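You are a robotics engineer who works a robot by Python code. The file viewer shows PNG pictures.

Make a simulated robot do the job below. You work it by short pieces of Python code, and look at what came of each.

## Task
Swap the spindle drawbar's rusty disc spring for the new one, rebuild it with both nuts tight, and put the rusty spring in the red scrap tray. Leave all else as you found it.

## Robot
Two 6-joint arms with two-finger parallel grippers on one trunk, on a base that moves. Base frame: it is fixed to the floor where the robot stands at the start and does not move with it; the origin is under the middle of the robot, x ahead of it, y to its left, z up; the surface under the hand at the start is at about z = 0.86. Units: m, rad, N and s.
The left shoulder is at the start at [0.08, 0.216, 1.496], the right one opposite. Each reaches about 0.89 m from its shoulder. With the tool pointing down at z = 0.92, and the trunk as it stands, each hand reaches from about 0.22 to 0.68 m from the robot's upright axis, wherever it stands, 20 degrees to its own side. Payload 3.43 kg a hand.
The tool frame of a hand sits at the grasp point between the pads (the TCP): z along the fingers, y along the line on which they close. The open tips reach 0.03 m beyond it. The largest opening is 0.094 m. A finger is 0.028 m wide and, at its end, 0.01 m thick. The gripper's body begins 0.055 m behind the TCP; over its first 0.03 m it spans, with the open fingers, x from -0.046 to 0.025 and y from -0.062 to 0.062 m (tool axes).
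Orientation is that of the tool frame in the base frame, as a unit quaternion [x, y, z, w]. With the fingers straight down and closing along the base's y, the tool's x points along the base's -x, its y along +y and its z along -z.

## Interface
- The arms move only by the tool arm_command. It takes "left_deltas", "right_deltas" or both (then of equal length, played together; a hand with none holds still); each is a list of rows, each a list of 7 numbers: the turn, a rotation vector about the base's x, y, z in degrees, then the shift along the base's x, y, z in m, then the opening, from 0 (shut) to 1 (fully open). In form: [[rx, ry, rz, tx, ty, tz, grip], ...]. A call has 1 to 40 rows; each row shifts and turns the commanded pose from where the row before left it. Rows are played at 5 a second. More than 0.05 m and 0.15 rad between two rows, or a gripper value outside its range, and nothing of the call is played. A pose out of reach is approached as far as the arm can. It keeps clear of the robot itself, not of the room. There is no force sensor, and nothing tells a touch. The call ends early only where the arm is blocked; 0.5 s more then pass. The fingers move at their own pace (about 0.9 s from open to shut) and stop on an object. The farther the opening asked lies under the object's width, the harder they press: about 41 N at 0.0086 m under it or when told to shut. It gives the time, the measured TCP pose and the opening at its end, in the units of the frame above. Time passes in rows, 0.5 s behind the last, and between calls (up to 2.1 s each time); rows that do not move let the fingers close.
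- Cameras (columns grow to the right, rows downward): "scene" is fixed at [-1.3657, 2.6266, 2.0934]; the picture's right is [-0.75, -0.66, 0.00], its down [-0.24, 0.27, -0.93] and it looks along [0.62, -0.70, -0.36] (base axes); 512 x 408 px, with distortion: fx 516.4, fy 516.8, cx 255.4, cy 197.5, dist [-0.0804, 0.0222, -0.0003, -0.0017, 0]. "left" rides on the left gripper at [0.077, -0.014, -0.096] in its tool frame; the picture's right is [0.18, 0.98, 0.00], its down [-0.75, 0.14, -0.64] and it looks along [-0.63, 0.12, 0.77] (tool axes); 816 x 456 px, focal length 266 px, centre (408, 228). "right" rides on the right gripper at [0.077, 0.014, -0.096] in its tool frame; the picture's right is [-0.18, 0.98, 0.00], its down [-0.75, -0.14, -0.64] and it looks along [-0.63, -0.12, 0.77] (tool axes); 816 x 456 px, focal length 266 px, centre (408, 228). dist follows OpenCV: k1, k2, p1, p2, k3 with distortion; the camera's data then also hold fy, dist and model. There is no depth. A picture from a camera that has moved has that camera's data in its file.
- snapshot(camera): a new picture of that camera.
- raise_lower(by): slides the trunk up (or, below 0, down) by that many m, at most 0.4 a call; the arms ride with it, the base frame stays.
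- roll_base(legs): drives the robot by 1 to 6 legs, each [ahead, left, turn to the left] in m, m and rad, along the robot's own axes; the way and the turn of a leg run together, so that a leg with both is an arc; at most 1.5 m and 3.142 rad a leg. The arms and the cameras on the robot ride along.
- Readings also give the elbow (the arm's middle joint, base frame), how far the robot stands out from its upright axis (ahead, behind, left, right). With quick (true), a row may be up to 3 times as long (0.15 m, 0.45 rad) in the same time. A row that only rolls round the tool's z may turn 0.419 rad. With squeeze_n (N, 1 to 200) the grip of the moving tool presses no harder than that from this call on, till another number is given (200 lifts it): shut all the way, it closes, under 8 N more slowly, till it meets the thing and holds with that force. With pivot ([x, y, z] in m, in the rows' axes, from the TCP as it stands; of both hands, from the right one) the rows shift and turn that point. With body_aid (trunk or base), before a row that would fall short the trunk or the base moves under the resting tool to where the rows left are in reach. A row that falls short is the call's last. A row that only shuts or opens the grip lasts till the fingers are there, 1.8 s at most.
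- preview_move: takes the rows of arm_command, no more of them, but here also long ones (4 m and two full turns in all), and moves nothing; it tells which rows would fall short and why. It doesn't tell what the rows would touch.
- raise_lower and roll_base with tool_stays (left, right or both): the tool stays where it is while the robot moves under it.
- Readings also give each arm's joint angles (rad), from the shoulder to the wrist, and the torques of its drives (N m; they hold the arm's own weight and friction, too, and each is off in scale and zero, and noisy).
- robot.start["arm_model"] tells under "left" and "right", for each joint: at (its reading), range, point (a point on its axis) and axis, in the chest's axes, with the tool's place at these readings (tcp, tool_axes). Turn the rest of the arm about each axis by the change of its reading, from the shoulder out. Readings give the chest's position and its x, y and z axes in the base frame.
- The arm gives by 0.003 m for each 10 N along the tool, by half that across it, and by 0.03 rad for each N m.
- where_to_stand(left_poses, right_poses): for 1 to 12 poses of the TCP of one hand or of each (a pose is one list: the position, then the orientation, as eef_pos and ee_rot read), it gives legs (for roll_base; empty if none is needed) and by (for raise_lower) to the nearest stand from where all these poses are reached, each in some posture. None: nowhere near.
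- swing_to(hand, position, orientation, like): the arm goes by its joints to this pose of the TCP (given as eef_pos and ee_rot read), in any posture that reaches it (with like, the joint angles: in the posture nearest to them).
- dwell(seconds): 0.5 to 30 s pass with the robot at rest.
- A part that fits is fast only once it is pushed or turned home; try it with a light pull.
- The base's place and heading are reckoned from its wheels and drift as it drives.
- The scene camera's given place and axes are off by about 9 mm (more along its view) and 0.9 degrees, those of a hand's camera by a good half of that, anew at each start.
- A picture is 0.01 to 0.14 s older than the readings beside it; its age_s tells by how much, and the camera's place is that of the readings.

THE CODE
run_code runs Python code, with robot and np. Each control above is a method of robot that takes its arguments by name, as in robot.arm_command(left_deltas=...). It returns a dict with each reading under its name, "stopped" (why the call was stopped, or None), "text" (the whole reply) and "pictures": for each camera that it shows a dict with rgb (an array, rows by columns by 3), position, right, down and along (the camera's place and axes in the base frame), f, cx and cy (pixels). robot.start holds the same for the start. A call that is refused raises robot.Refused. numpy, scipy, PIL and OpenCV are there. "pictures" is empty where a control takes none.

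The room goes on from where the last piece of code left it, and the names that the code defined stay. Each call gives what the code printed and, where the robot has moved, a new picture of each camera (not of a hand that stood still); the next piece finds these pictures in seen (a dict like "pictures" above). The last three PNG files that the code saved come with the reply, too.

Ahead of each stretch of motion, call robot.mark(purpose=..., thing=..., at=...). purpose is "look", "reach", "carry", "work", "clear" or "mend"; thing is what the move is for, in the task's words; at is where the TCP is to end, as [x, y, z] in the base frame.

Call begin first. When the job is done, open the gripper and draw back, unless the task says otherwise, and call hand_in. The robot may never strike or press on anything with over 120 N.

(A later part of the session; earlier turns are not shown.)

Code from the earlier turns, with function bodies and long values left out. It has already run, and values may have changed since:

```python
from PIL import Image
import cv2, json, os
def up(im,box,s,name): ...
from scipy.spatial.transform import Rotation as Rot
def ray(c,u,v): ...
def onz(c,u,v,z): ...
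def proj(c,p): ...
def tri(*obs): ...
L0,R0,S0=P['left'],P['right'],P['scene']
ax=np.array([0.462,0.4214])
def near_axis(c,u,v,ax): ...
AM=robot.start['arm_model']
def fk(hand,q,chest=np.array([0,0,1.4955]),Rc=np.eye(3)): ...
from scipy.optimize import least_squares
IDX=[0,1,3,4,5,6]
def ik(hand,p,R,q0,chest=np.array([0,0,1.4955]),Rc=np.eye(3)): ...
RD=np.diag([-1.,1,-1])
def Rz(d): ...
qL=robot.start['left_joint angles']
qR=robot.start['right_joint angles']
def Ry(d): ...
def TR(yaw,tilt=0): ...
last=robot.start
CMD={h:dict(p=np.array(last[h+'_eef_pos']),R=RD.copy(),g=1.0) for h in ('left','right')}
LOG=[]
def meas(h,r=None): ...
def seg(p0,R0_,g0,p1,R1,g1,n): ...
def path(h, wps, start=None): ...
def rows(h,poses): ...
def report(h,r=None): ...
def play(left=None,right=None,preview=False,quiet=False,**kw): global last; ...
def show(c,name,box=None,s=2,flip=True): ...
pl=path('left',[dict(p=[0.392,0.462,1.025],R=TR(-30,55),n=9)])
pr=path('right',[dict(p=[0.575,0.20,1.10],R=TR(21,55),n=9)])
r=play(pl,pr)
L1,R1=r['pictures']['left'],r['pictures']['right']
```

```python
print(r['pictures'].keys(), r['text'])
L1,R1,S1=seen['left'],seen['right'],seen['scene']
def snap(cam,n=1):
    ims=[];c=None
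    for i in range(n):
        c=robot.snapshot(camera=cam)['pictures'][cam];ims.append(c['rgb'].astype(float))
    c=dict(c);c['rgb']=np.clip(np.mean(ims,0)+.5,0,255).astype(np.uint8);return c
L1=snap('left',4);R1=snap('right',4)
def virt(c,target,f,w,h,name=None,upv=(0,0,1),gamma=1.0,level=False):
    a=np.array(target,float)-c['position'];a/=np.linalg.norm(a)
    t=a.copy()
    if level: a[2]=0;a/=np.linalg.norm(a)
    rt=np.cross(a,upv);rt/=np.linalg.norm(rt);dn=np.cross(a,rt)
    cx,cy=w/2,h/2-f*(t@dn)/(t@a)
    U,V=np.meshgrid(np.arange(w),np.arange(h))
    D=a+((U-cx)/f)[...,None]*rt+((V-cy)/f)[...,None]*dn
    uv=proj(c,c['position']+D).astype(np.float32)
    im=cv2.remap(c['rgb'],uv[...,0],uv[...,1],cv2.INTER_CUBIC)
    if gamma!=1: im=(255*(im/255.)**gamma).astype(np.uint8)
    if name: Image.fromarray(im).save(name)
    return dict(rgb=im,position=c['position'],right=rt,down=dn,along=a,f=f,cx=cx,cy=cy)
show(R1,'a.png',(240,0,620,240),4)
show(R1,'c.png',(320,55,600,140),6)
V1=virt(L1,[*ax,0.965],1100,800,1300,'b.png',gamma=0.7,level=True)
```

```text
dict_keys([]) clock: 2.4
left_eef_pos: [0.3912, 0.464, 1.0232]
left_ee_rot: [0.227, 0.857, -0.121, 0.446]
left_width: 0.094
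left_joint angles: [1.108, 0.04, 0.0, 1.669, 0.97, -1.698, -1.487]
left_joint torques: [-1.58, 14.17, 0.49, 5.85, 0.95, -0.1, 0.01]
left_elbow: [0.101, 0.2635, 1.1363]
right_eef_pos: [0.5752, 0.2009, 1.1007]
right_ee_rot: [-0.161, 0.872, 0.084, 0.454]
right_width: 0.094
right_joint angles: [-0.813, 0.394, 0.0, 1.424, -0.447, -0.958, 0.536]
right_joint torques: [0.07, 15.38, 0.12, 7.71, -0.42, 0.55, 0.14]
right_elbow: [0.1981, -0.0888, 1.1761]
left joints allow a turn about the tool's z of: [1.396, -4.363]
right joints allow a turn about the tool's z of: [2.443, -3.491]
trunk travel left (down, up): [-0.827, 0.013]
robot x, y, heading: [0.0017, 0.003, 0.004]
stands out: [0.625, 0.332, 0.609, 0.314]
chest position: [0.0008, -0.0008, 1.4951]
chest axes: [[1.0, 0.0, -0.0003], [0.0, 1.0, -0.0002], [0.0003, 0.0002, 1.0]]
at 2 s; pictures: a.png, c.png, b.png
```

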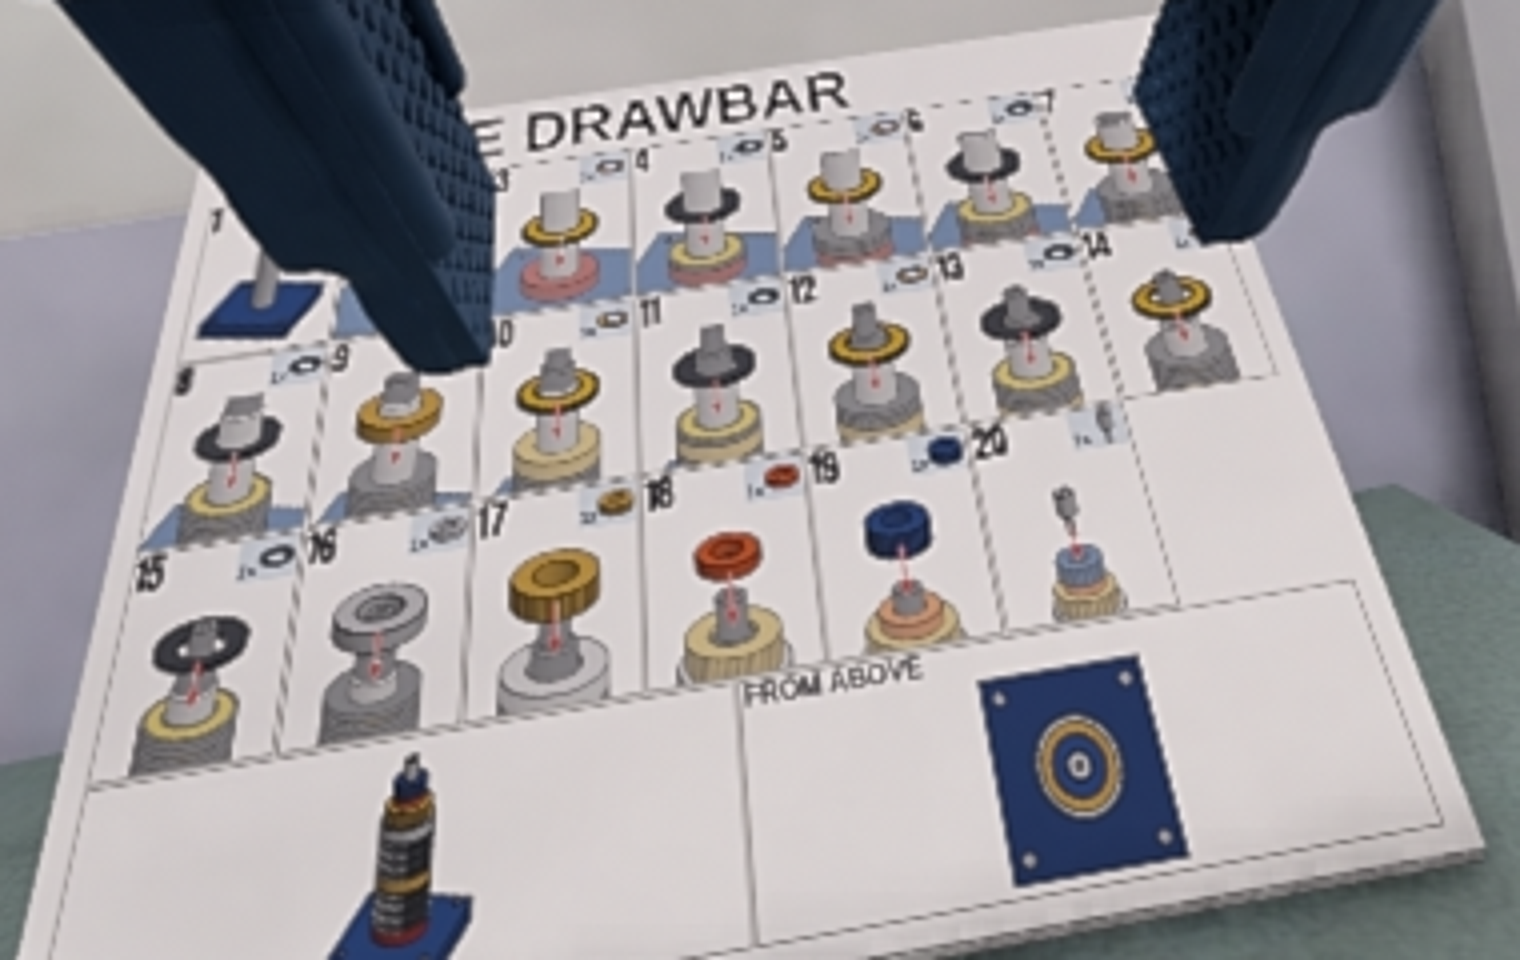

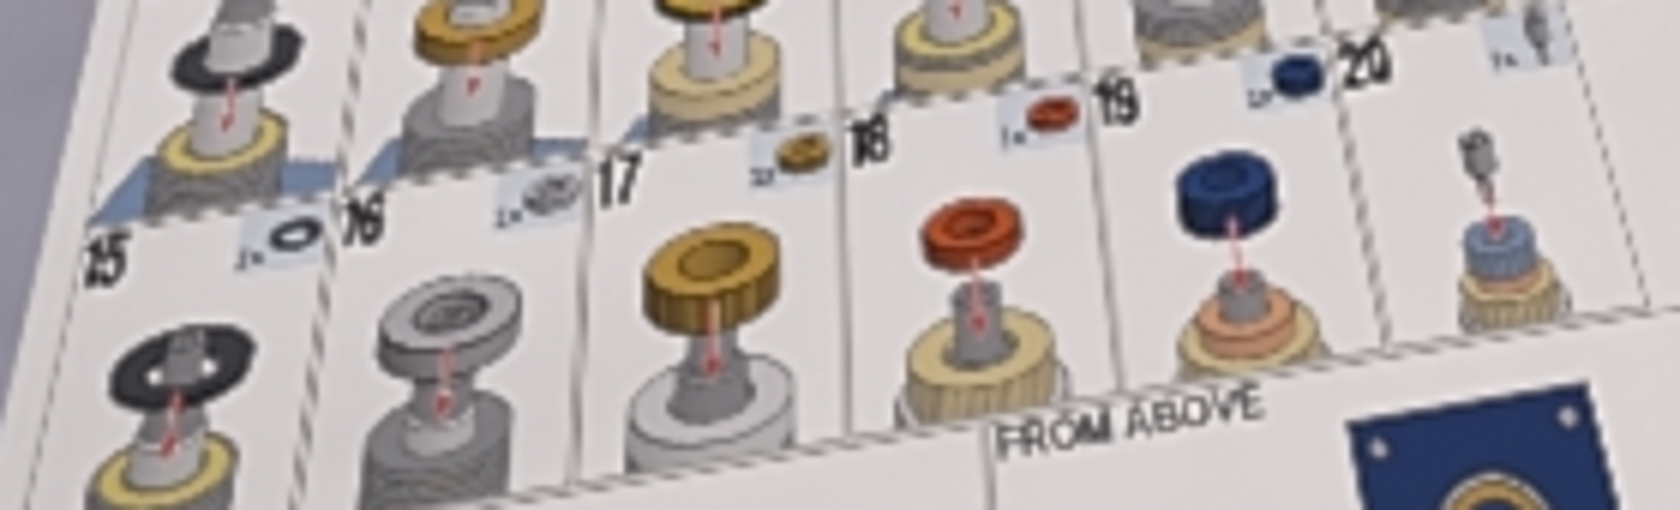

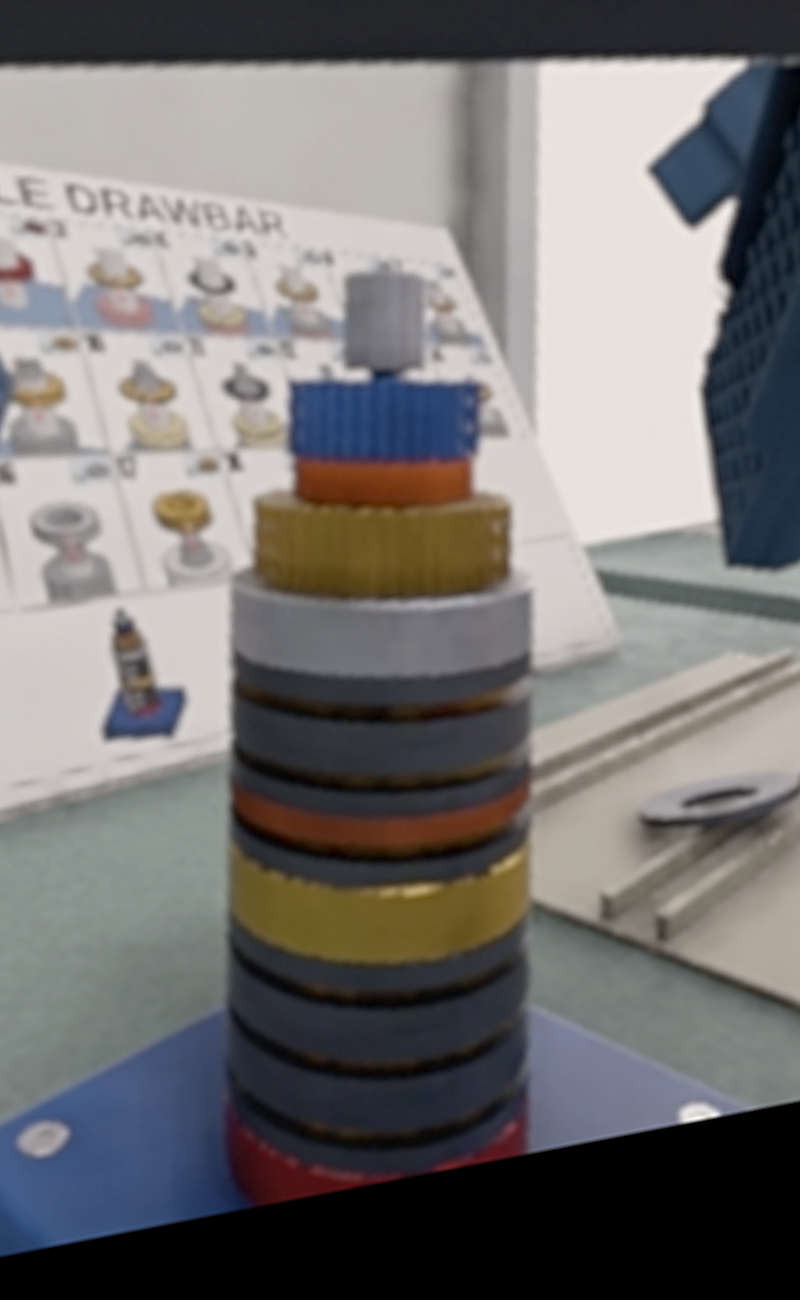

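```python
print(tri((L0,150,352),(V1,387,270)))
print('block',tri((L0,427.5,268.5),(L1,659,74)))
print('spring',tri((L0,119,233),(R0,553,153),(V1,722,799)))
print('screw',tri((L0,338,210),(V1,43,1138)))
print('screw',tri((L0,204.5,144),(V1,698,1112)))
D=np.linalg.norm(V1['position'][:2]-ax);print(D,V1['position'],V1['cy'])
def zfront(v,r): return V1['position'][2]-(v-V1['cy'])/V1['f']*(D-r)
for n,w in dict(pin=80,blue=188,orange=176,gold=256,stack=299).items(): print(n,2*D*np.sin(np.arctan(w/2/1100)))
for n,v,r_ in [('pin top',271,.0075),('pin bot',369,.0075),('blue top',381,.0175),('blue bot',461,.0175),('orange bot',505,.0163),('gold top',507,.0235),('gold bot',597,.0235),('silver top',603,.0275),('silver bot',678,.0275),('15 bot',705,.0275),('14 top',722,.0275),('13 bot',775,.0275),('12 top',790,.0275),('11 top',819,.0275),('11 bot',847,.0275),('10 top',860,.0275),('spacer top',886,.0275),('spacer bot',963,.0275),('red top',1175,.0275)]:
    print(n,round(zfront(v,r_),4))
show(L1,'a.png',(600,0,816,180),6)
show(R1,'b.png',(640,0,816,60),6)
```

```text
(array([0.4628, 0.4227, 1.0364]), [array([ 2.651 , -0.0392]), array([ 4.7824, -1.4669])])
block (array([0.5453, 0.5876, 0.8854]), [array([ 1.5608, -0.0548]), array([-3.2364,  0.4316])])
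spring (array([0.5698, 0.2399, 0.8708]), [array([4.0538, 1.9552]), array([-1.2574, -2.284 ]), array([ 4.3204, -6.2577])])
screw (array([0.483 , 0.4808, 0.8798]), [array([1.7212, 0.2003]), array([ 9.7323, -3.8228])])
screw (array([0.435 , 0.3705, 0.8801]), [array([3.2841, 1.2164]), array([11.6227, -3.7243])])
0.2059868199667154 [0.2779 0.5138 1.0164] 375.5164189187634
pin 0.014970964745390506
blue 0.03507717792299367
orange 0.03285292949118273
gold 0.047617452843341714
stack 0.05548090575674201
pin top 1.0353
pin bot 1.0176
blue top 1.0155
blue bot 1.0018
orange bot 0.9941
gold top 0.9946
gold bot 0.9797
silver top 0.9795
silver bot 0.9673
15 bot 0.9629
14 top 0.9602
13 bot 0.9516
12 top 0.9491
11 top 0.9444
11 bot 0.9399
10 top 0.9378
spacer top 0.9336
spacer bot 0.9211
red top 0.8867
at 2 s; pictures: a.png, b.png
```

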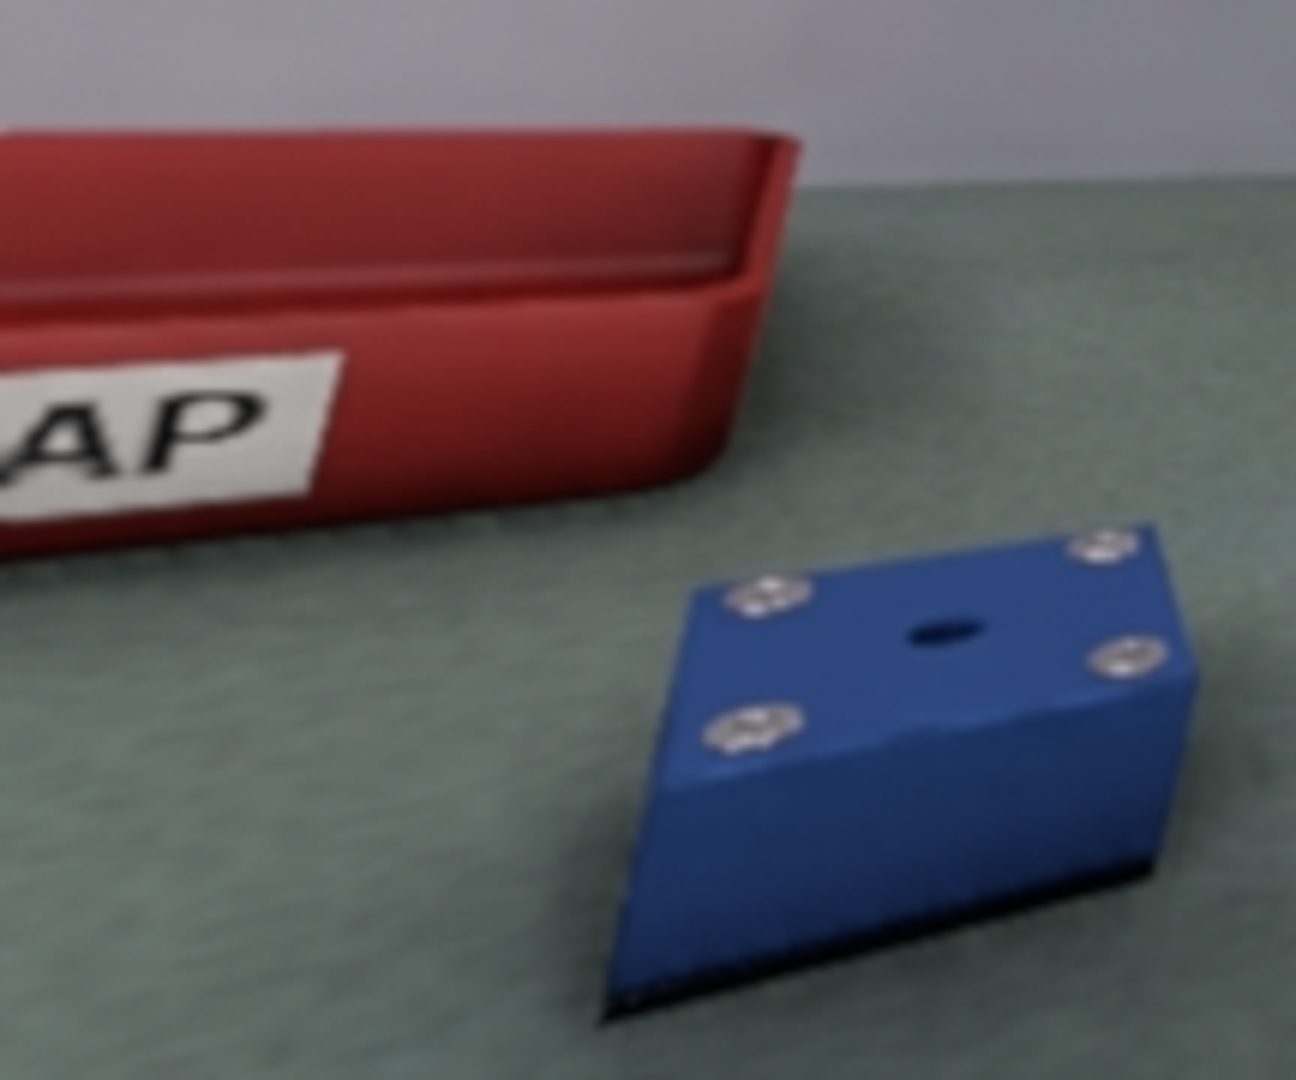

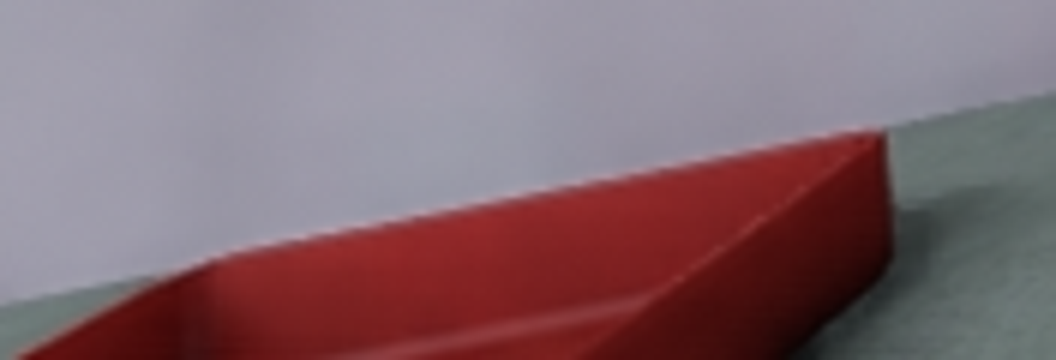

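```python
print(tri((L1,683,157),(R1,669,38)))
for z in (0.89,0.895,0.9): print(z,onz(L1,689.3,131.3,z),onz(L1,683,157,z),onz(R1,780,16.3,z),onz(R1,669,38,z))
for c,rr,h in ((L0,robot.start,'left'),(L1,last,'left'),(R0,robot.start,'right'),(R1,last,'right')):
    p,R=meas(h,rr)
    print(h,rr[h+'_eef_pos'],rr[h+'_ee_rot'],R.T@(c['position']-p),R.T@c['along'],R.T@c['right'])
    Rc=np.array(rr['chest axes']).T
    a,b,_=fk(h,rr[h+'_joint angles'],np.array(rr['chest position']),Rc);print('  fk-meas',(a-p)*1e3,Rot.from_matrix(b@R.T).as_rotvec(degrees=True))
# rails
for n,(u,v) in dict(near_a=(816-390/2,456-843/2),near_b=(816-394/2,456-886/2),near_a2=(816-928/2,456-528/2),near_b2=(816-948/2,456-547/2),mid_a=(816-376/2,456-690/2),mid_b=(816-378/2,456-721/2),mid_a2=(816-862/2,456-452/2),mid_b2=(816-876/2,456-467/2)).items(): print(n,onz(R0,u,v,0.868))
show(R0,'a.png',(480,100,650,220),8)
```

```text
(array([0.7545, 0.6945, 0.8957]), [array([0.071 , 1.8645]), array([-0.1072, -1.7922])])
0.89 [0.661  0.6589 0.89  ] [0.7674 0.6988 0.89  ] [0.7145 0.8656 0.89  ] [0.7674 0.7172 0.89  ]
0.895 [0.6458 0.6531 0.895 ] [0.748  0.6915 0.895 ] [0.7081 0.8483 0.895 ] [0.7597 0.7036 0.895 ]
0.9 [0.6307 0.6474 0.9   ] [0.7286 0.6842 0.9   ] [0.7017 0.8311 0.9   ] [0.752 0.69  0.9  ]
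left [0.3911, 0.5325, 1.0005] [0.0, 1.0, -0.001, 0.0] [ 0.0753 -0.0136 -0.0954] [-0.6301  0.1199  0.7672] [ 0.1844  0.9828 -0.0023]
  fk-meas [-0.4481 -0.9392 -0.995 ] [ 0.113   0.0072 -0.    ]
left [0.3912, 0.464, 1.0232] [0.227, 0.857, -0.121, 0.446] [ 0.0761 -0.0131 -0.097 ] [-0.6315  0.1198  0.766 ] [ 0.1833  0.983  -0.0026]
  fk-meas [ 0.605  -1.1979  0.9801] [ 0.0934 -0.0322  0.0303]
right [0.483, 0.0816, 1.0783] [0.0, 1.0, 0.001, 0.0] [ 0.0761  0.0141 -0.0961] [-0.6315 -0.1202  0.766 ] [-0.1835  0.983   0.003 ]
  fk-meas [-0.6428 -0.9033  0.3442] [-0.0805 -0.0461 -0.    ]
right [0.5752, 0.2009, 1.1007] [-0.161, 0.872, 0.084, 0.454] [ 0.0779  0.0133 -0.0957] [-0.6304 -0.1156  0.7676] [-0.1828  0.9832 -0.0021]
  fk-meas [-1.0668 -1.3945 -1.908 ] [-0.1226  0.0422  0.1084]
near_a [0.464  0.2868 0.868 ]
near_b [0.4469 0.28   0.868 ]
near_a2 [ 0.5832 -0.0147  0.868 ]
near_b2 [ 0.5667 -0.023   0.868 ]
mid_a [0.5388 0.3163 0.868 ]
mid_b [0.5216 0.3099 0.868 ]
mid_a2 [0.657  0.0131 0.868 ]
mid_b2 [0.6409 0.0064 0.868 ]
at 2 s; pictures: a.png
```

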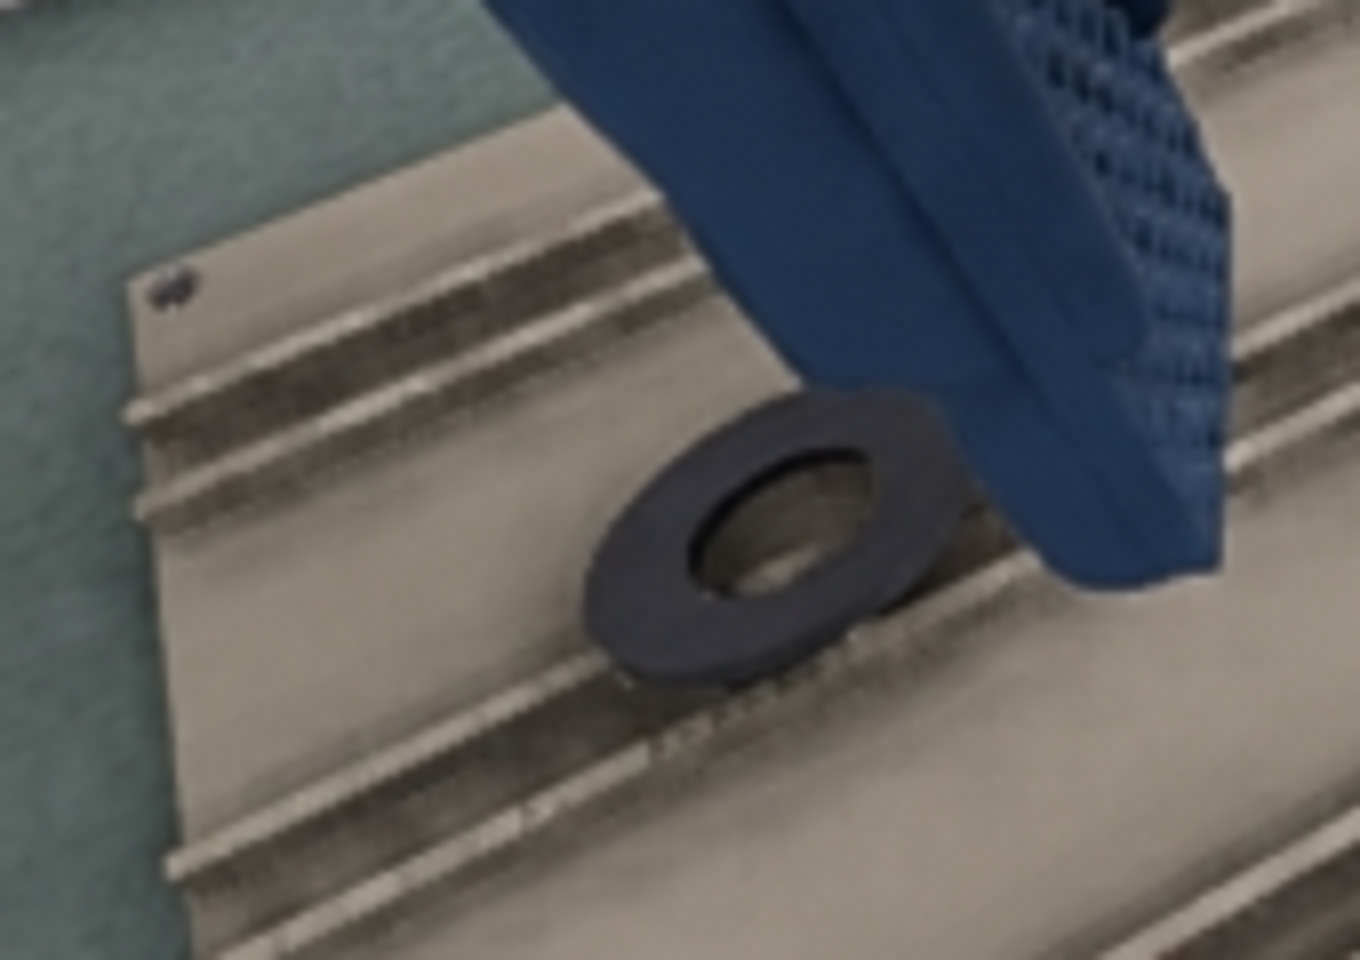

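```python
def check(x0,y0,th,dz,tilt=25):
    ch=np.array([x0,y0,1.4951+dz]);Rc=Rz(th)
    SL=ch+Rc@[.08,.216,0]
    yaw=lambda p:np.degrees(np.arctan2(p[1]-SL[1],p[0]-SL[0]))
    K=[('right',[.462,.422,1.075],TR(40)),('right',[.462,.422,.97],TR(40)),('right',[.49,.19,.892],TR(21)),('right',[.55,.08,.892],TR(21)),('right',[.50,.19,1.05],TR(21))]
    for p in ([.452,.422,1.09],[.452,.422,.965],[.535,.588,.91],[.655,.712,.895],[.655,.712,.95],[.56,.245,.895],[.56,.245,1.05]): K.append(('left',p,TR(yaw(p),tilt)))
    for h,p,R in K:
        q,e=ik(h,np.array(p),R,qL if h=='left' else qR,ch,Rc);print(h,p,np.round(q,2),round(e*1e3,1))
check(-0.035,0.28,-4,-0.05)
```

```text
right [0.462, 0.422, 1.075] [-0.77  0.69  0.    1.29  0.   -1.98  0.  ] 0.0
right [0.462, 0.422, 0.97] [-0.77  0.64  0.    1.05  0.   -1.69  0.  ] 0.0
right [0.49, 0.19, 0.892] [-0.35  0.35  0.    1.27 -0.   -1.62 -0.09] 0.0
right [0.55, 0.08, 0.892] [-0.11  0.49  0.    1.04 -0.   -1.54 -0.33] 0.0
right [0.5, 0.19, 1.05] [-0.34  0.43  0.    1.63 -0.   -2.01 -0.1 ] 13.4
left [0.452, 0.422, 1.09] [-0.1   0.05  0.    2.28  0.   -1.89 -0.  ] 0.0
left [0.452, 0.422, 0.965] [-0.1  -0.1   0.    2.01  0.   -1.47 -0.  ] 0.0
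left [0.535, 0.588, 0.91] [ 0.27  0.12  0.    1.59  0.   -1.27 -0.  ] 0.0
left [0.655, 0.712, 0.895] [ 0.43  0.63  0.    0.76  0.   -0.95 -0.  ] 0.0
left [0.655, 0.712, 0.95] [ 0.43  0.58  0.    1.02  0.   -1.16 -0.  ] 0.0
left [0.56, 0.245, 0.895] [-0.38  0.33  0.    1.25  0.   -1.15 -0.  ] 0.0
left [0.56, 0.245, 1.05] [-0.38  0.39  0.    1.66  0.   -1.61 -0.  ] 0.0
at 2 s; pictures: none, as the robot has not moved
```

```python
robot.mark(purpose='reach',thing='spindle drawbar (stand in front of it)',at=[0.391,0.464,1.023])
r=robot.roll_base(legs=[[-0.046,0.276,-0.074]],tool_stays='both');print(r['text'])
if not r['stopped']:
    r=robot.raise_lower(by=-0.04,tool_stays='both');print(r['text'])
last=r
report('left');report('right')
```

```text
clock: 5.5
left_eef_pos: [0.3921, 0.4572, 1.0242]
left_ee_rot: [0.23, 0.857, -0.118, 0.445]
left_width: 0.094
left_joint angles: [0.93, -0.204, 0.0, 1.918, 0.944, -1.531, -1.368]
left_joint torques: [-1.22, 8.28, 0.5, 5.75, 1.07, 0.03, -0.03]
left_elbow: [0.0471, 0.2953, 1.1321]
right_eef_pos: [0.5745, 0.1951, 1.1003]
right_ee_rot: [-0.159, 0.873, 0.085, 0.454]
right_width: 0.094
right_joint angles: [-0.63, 0.243, 0.0, 1.648, -0.23, -0.955, 0.272]
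right_joint torques: [-0.7, 13.12, 0.16, 7.83, -0.24, 0.75, 0.13]
right_elbow: [0.1576, -0.0393, 1.1512]
trunk travel left (down, up): [-0.827, 0.013]
robot x, y, heading: [-0.0152, 0.1063, -0.034]
stands out: [0.639, 0.354, 0.504, 0.358]
chest position: [-0.0167, 0.1074, 1.4951]
chest axes: [[0.9995, -0.0327, -0.0002], [0.0327, 0.9995, 0.0006], [0.0002, -0.0006, 1.0]]
cut short: leg 1
clock: 6.7
left_eef_pos: [0.393, 0.4582, 1.0251]
left_ee_rot: [0.23, 0.857, -0.118, 0.445]
left_width: 0.094
left_joint angles: [0.929, -0.194, 0.0, 2.028, 0.942, -1.6, -1.272]
left_joint torques: [-1.09, 8.24, 0.59, 5.62, 1.1, 0.22, -0.09]
left_elbow: [0.0489, 0.2974, 1.0939]
right_eef_pos: [0.575, 0.1952, 1.1002]
right_ee_rot: [-0.16, 0.872, 0.085, 0.455]
right_width: 0.094
right_joint angles: [-0.628, 0.271, 0.0, 1.731, -0.215, -1.063, 0.243]
right_joint torques: [-0.54, 13.31, 0.16, 7.48, -0.3, 0.81, 0.17]
right_elbow: [0.1679, -0.0361, 1.1189]
trunk travel left (down, up): [-0.787, 0.053]
robot x, y, heading: [-0.0152, 0.1064, -0.034]
stands out: [0.64, 0.354, 0.505, 0.358]
chest position: [-0.0166, 0.1083, 1.4578]
chest axes: [[0.9995, -0.0326, -0.0001], [0.0326, 0.9995, 0.0], [0.0001, 0.0, 1.0]]
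left p [0.393  0.4582 1.0251] err mm [ 1.  -3.8  0.1] rot err deg [0.2  0.07 0.03] w 0.094 q [0.929, -0.194, 0.0, 2.028, 0.942, -1.6, -1.272] tau [-1.09, 8.24, 0.59, 5.62, 1.1, 0.22, -0.09]
right p [0.575  0.1952 1.1002] err mm [ 0.  -4.8  0.2] rot err deg [ 0.19 -0.07 -0.13] w 0.094 q [-0.628, 0.271, 0.0, 1.731, -0.215, -1.063, 0.243] tau [-0.54, 13.31, 0.16, 7.48, -0.3, 0.81, 0.17]
at 7 s; pictures: scene, right, left
```

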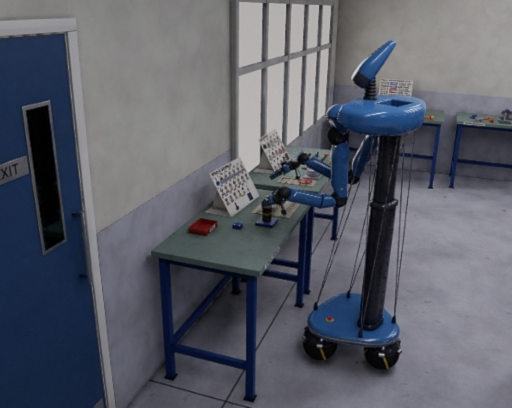

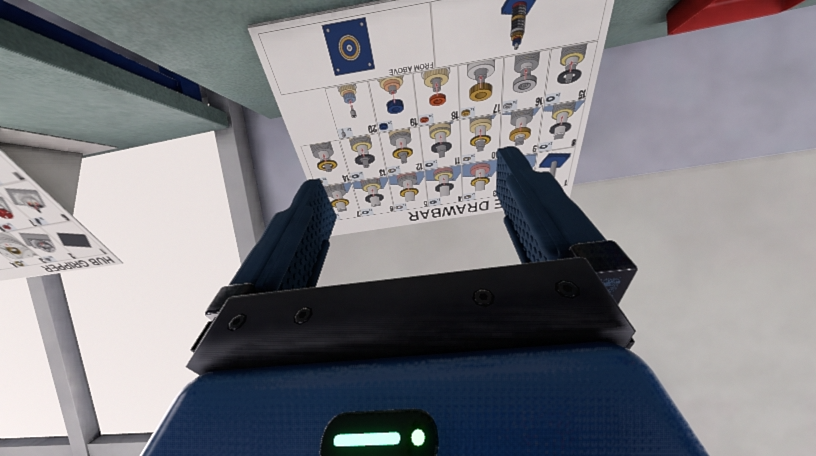

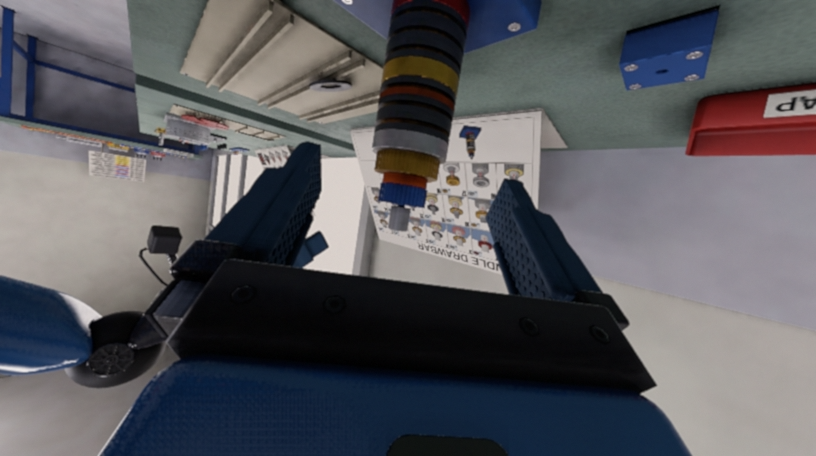

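```python
L2=snap('left',4);R2=snap('right',4)
# nominal camera mount in the tool frame (mean of the readings)
def Rcam(c): 
    M=np.array([c['right'],c['down'],c['along']]).T;U,_,Vt=np.linalg.svd(M);return U@Vt
for c,h in ((L2,'left'),(R2,'right')):
    p,R=meas(h);print(h,R.T@(c['position']-p),R.T@c['along'])
def crop(c,u,v,hw,s,gamma=0.6,pts=()):
    im=c['rgb'];M=np.array([[1/s,0,u-hw],[0,1/s,v-hw]])
    o=cv2.warpAffine(im,M,(2*hw*s,2*hw*s),flags=cv2.INTER_CUBIC|cv2.WARP_INVERSE_MAP)
    o=(255*(o/255.)**gamma).astype(np.uint8).copy()
    for k in range(0,2*hw,10):
        cv2.line(o,(k*s,0),(k*s,8),(255,255,0));cv2.line(o,(0,k*s),(8,k*s),(255,255,0))
        cv2.putText(o,str(int(u-hw+k)),(k*s+2,20),0,.4,(255,255,0));cv2.putText(o,str(int(v-hw+k)),(10,k*s+10),0,.4,(255,255,0))
    for a,b in pts: cv2.drawMarker(o,(int(round((a-u+hw)*s)),int(round((b-v+hw)*s))),(255,0,255),cv2.MARKER_CROSS,9)
    return o
def tool2(c,h,pt,r=None):
    p,R=meas(h,r);return proj(c,p+R@np.array(pt))
corn=lambda sg:[(.014,sg*.047,.03),(-.014,sg*.047,.03),(.014,sg*.057,.03),(-.014,sg*.057,.03)]
A=[crop(L2,310,170,40,9,pts=[tool2(L2,'left',x) for x in corn(-1)]),crop(L2,500,200,40,9,pts=[tool2(L2,'left',x) for x in corn(1)])]
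B=[crop(R2,320,200,40,9,pts=[tool2(R2,'right',x) for x in corn(-1)]),crop(R2,510,170,40,9,pts=[tool2(R2,'right',x) for x in corn(1)])]
Image.fromarray(np.hstack(A)).save('a.png');Image.fromarray(np.hstack(B)).save('b.png')
```

```text
left [ 0.0772 -0.0139 -0.0963] [-0.6327  0.1181  0.7653]
right [ 0.0776  0.0141 -0.0954] [-0.6288 -0.1185  0.7685]
at 7 s; pictures: a.png, b.png
```

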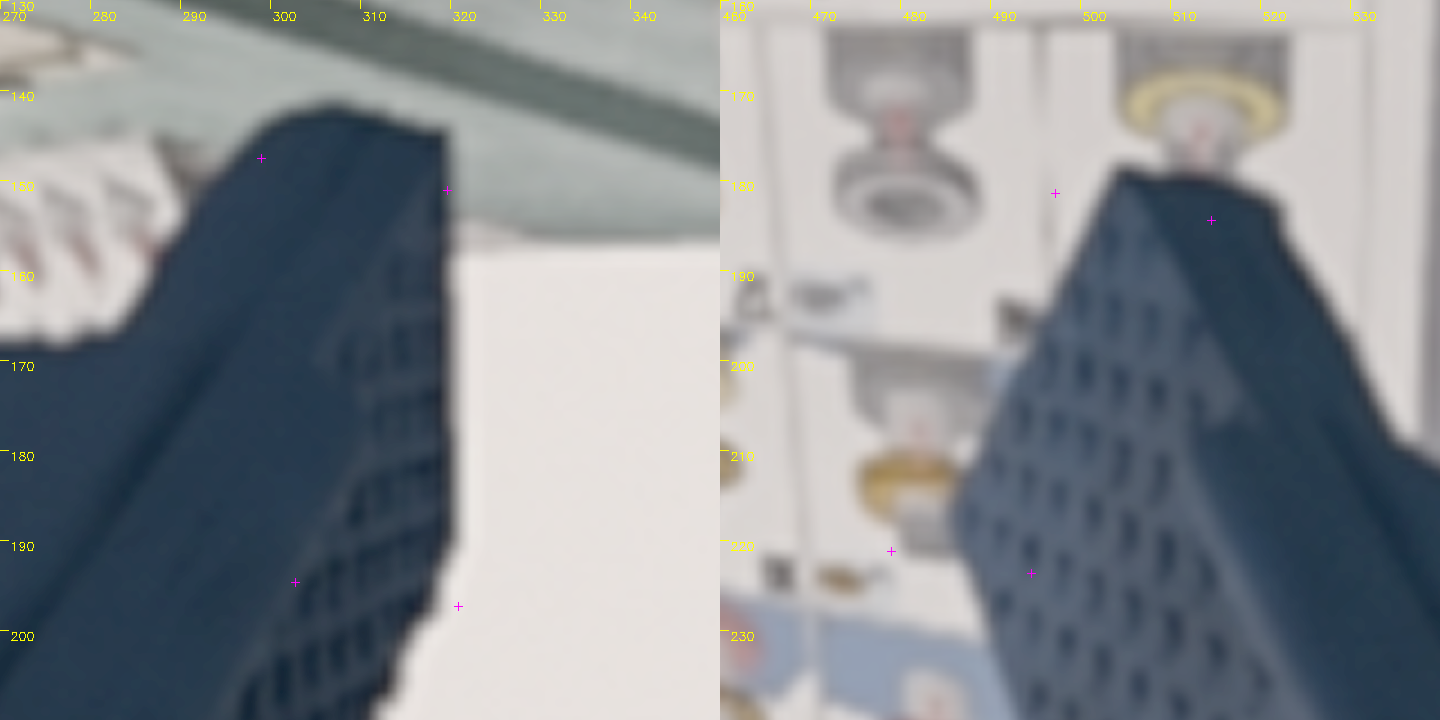

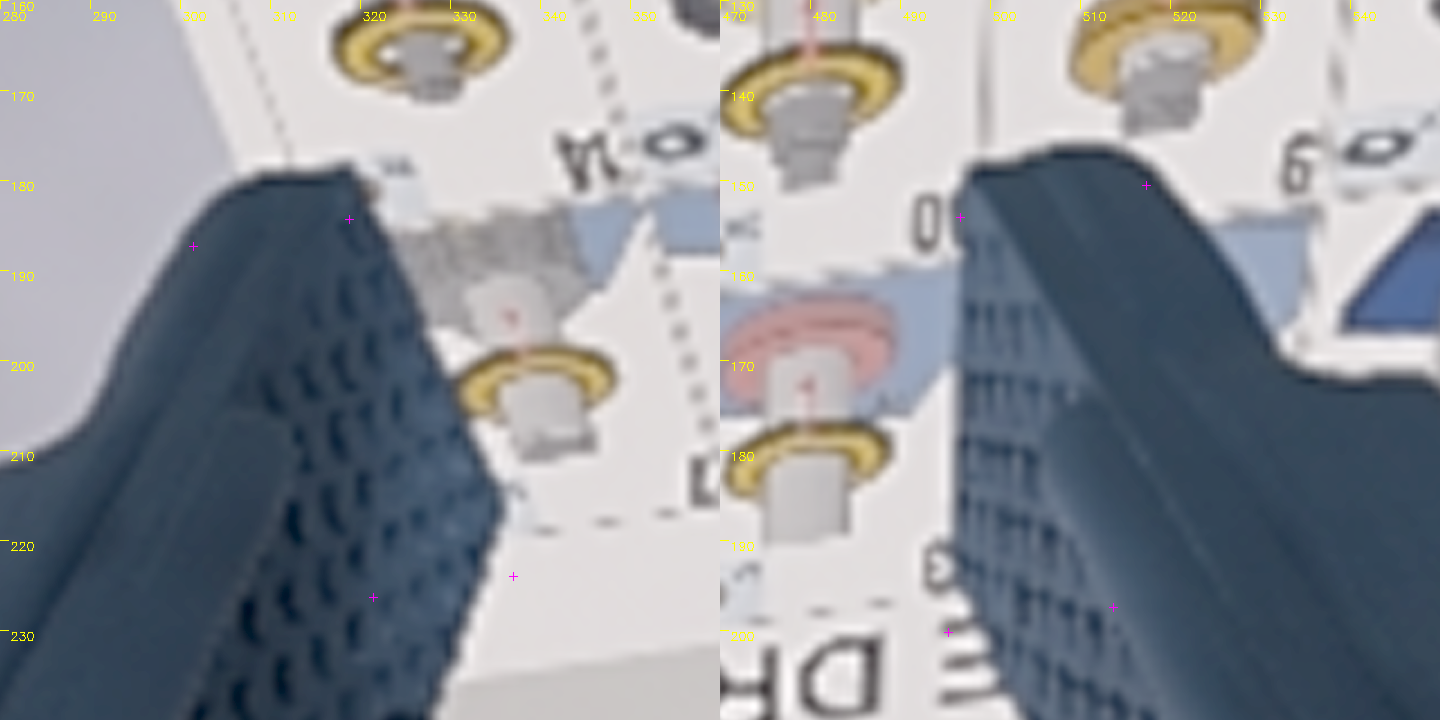

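```python
def sync(h):
    p,R=meas(h);CMD[h]['p']=p;CMD[h]['R']=R
sync('left');sync('right')
RP=TR(-10,20)
Bx=np.array([0.462,0.422])
pin_g=np.array([*Bx,1.0205])-RP@np.array([0.007,0,0.03])
pre=pin_g-RP[:,2]*0.045
print(pin_g,pre)
robot.mark(purpose='reach',thing='pin on top of the drawbar',at=list(map(float,pin_g)))
pl=path('left',[dict(p=pre,R=RP,g=0.45,n=6)])
pv=robot.preview_move(left_deltas=rows('left',pl));print(pv['text'])
if 'every row' in pv['text']:
    r=play(pl)
    x,y,th=r['robot x, y, heading'];dth=-0.07-th
    d=Rz(-np.degrees(th+dth/2))[:2,:2]@(np.array([-0.035,0.28])-[x,y]);print(d,dth)
    r=robot.roll_base(legs=[[float(d[0]),float(d[1]),float(dth)]],tool_stays='both');print(r['text']);last=r
    report('left');report('right')
```

```text
[0.4584 0.4226 1.0511] [0.4432 0.4253 1.0934]
every row is in reach
left p [0.4429 0.4246 1.0927] err mm [-0.3 -0.7 -0.7] rot err deg [ 0.22 -0.25  0.03] w 0.043 q [0.396, 0.072, 0.0, 2.236, 0.19, -1.991, -0.435] tau [-1.01, 13.35, 0.37, 4.6, 0.3, 0.31, -0.09]
[-0.0288  0.1724] -0.036000000000000004
clock: 12.4
left_eef_pos: [0.4431, 0.4249, 1.0926]
left_ee_rot: [0.085, 0.981, -0.015, 0.173]
left_width: 0.043
left_joint angles: [-0.101, 0.063, 0.0, 2.246, 0.002, -1.958, -0.005]
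left_joint torques: [-0.89, 14.55, 0.44, 5.17, 0.16, 0.24, -0.03]
left_elbow: [0.1163, 0.4799, 1.0968]
right_eef_pos: [0.5747, 0.1955, 1.1006]
right_ee_rot: [-0.162, 0.872, 0.087, 0.454]
right_width: 0.094
right_joint angles: [-0.255, 0.164, 0.0, 1.878, 0.169, -1.096, -0.176]
right_joint torques: [-0.74, 11.76, -0.16, 7.53, 0.09, 0.68, 0.14]
right_elbow: [0.123, 0.0775, 1.1088]
trunk travel left (down, up): [-0.789, 0.051]
robot x, y, heading: [-0.0355, 0.2757, -0.071]
stands out: [0.668, 0.37, 0.367, 0.376]
chest position: [-0.0368, 0.2819, 1.4572]
chest axes: [[0.9978, -0.066, 0.0002], [0.066, 0.9978, -0.001], [-0.0002, 0.001, 1.0]]
left p [0.4431 0.4249 1.0926] err mm [-0.1 -0.4 -0.8] rot err deg [-0.  -0.   0.1] w 0.043 q [-0.101, 0.063, 0.0, 2.246, 0.002, -1.958, -0.005] tau [-0.89, 14.55, 0.44, 5.17, 0.16, 0.24, -0.03]
right p [0.5747 0.1955 1.1006] err mm [-0.3  0.3  0.4] rot err deg [0.08 0.12 0.31] w 0.094 q [-0.255, 0.164, 0.0, 1.878, 0.169, -1.096, -0.176] tau [-0.74, 11.76, -0.16, 7.53, 0.09, 0.68, 0.14]
at 12 s; pictures: scene, left
```

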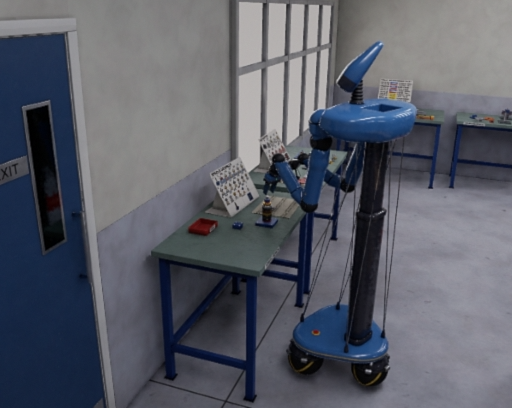

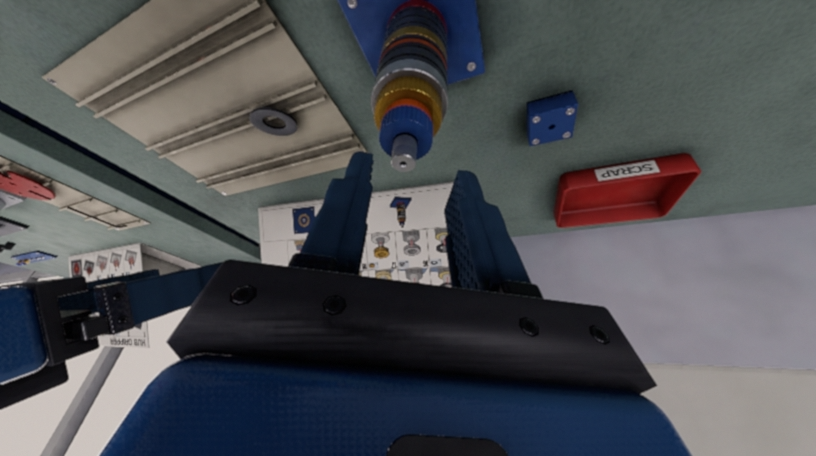

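```python
L3=snap('left',4);R3=snap('right',4)
PT=dict(A=[.436,.368,.878],B=[.404,.448,.878],C=[.485,.479,.878],D=[.517,.399,.878],H=[.5453,.5876,.8854],T=[.4628,.4227,1.0364],
 t1=[.4157,.2649,.863],t2=[.749,.057,.863],t3=[.6417,.3515,.863],t4=[.536,-.0276,.863])
e1=np.array([.933,.36,0]);e2=np.array([-.36,.933,0])
for n,(a,b) in dict(h1=(-1,-1),h2=(-1,1),h3=(1,1),h4=(1,-1)).items(): PT[n]=np.array(PT['H'])+.0185*(a*e1+b*e2)
def sheet(items,name,hw=10,s=9,ncol=8,gamma=.7):
    T=[]
    for lab,c,(u,v) in items:
        u0,v0=int(round(u)),int(round(v))
        M=np.array([[1/s,0,u0-hw],[0,1/s,v0-hw]])
        o=cv2.warpAffine(c['rgb'],M,(2*hw*s,2*hw*s),flags=cv2.INTER_CUBIC|cv2.WARP_INVERSE_MAP)
        o=(255*(o/255.)**gamma).astype(np.uint8).copy()
        cv2.drawMarker(o,(int(round((u-u0+hw)*s)),int(round((v-v0+hw)*s))),(255,0,255),cv2.MARKER_CROSS,9)
        cv2.putText(o,lab,(3,14),0,.5,(255,255,0));o[-1]=0;o[:,-1]=0;T.append(o)
    while len(T)%ncol: T.append(T[0]*0)
    Image.fromarray(np.vstack([np.hstack(T[i:i+ncol]) for i in range(0,len(T),ncol)])).save(name)
VIEW=dict(L0=L0,L1=L1,L2=L2,L3=L3,R0=R0)
init={'L0':dict(A=(204.5,144),B=(300,124.5),C=(338,210),H=(427.5,268.5),T=(150,352),t1=(71,90),t2=(51,302),h1=(410.5,261),h2=(440.5,257),h3=(443.5,276),h4=(416,279)),
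'L1':dict(C=(512,28.5),A=(346,1),H=(658,74.5),h1=(628,70.5),h2=(690,59),h3=(687.5,80.5),h4=(632,89)),
'L2':dict(C=(514,26.5),H=(661,71),h1=(631,67.5),h2=(693,55),h3=(690,77.5),h4=(635,86)),
'L3':dict(C=(471,66),D=(380,55),A=(352,3),H=(552,126.5),T=(402.5,162.5),h1=(535.5,119),h2=(569.5,111),h3=(566.5,134),h4=(535,141),t2=(224,193),t3=(357,146),t4=(47,78)),
'R0':dict(D=(732.5,78.5),t2=(423,266),t3=(628,184),t4=(331,160))}
del init['L3']['D'],init['L1']['A']
def blob(c,u,v,dark=False,r=6):
    im=c['rgb'].astype(float);H_,W_=im.shape[:2]
    for it in range(4):
        U,V=np.meshgrid(np.arange(max(0,int(u)-r-2),min(W_,int(u)+r+4)),np.arange(max(0,int(v)-r-2),min(H_,int(v)+r+4)))
        d=np.hypot(U-u,V-v);pa=im[V,U];bg=np.median(pa[(d>r-1)&(d<r+1.5)],0)
        w=np.clip((bg-pa).sum(-1),0,None) if dark else np.abs(pa-bg).sum(-1)
        w=w*(d<r);m=np.percentile(w[d<r],97);w=np.clip((w-.25*m)/(.35*m),0,1)
        u,v=(w*U).sum()/w.sum(),(w*V).sum()/w.sum()
    return u,v
OBS={}
for k in init:
    for n,(u,v) in init[k].items():
        rr={'L0':6,'L1':8,'L2':8,'L3':5,'R0':6}[k]
        if n[0]=='h' and k in('L0','L3'): rr=4
        if n in('t2','t3','t4'): rr=3
        if n in 'AB' and k=='L0': rr=8
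        OBS[k,n]=blob(VIEW[k],u,v,dark=n in 'HT',r=rr) if n not in('t2','t3','t4','t1') else (u,v)
sheet([(k+n,VIEW[k],uv) for (k,n),uv in OBS.items()],'a.png')
```

```text
at 12 s; pictures: a.png
```

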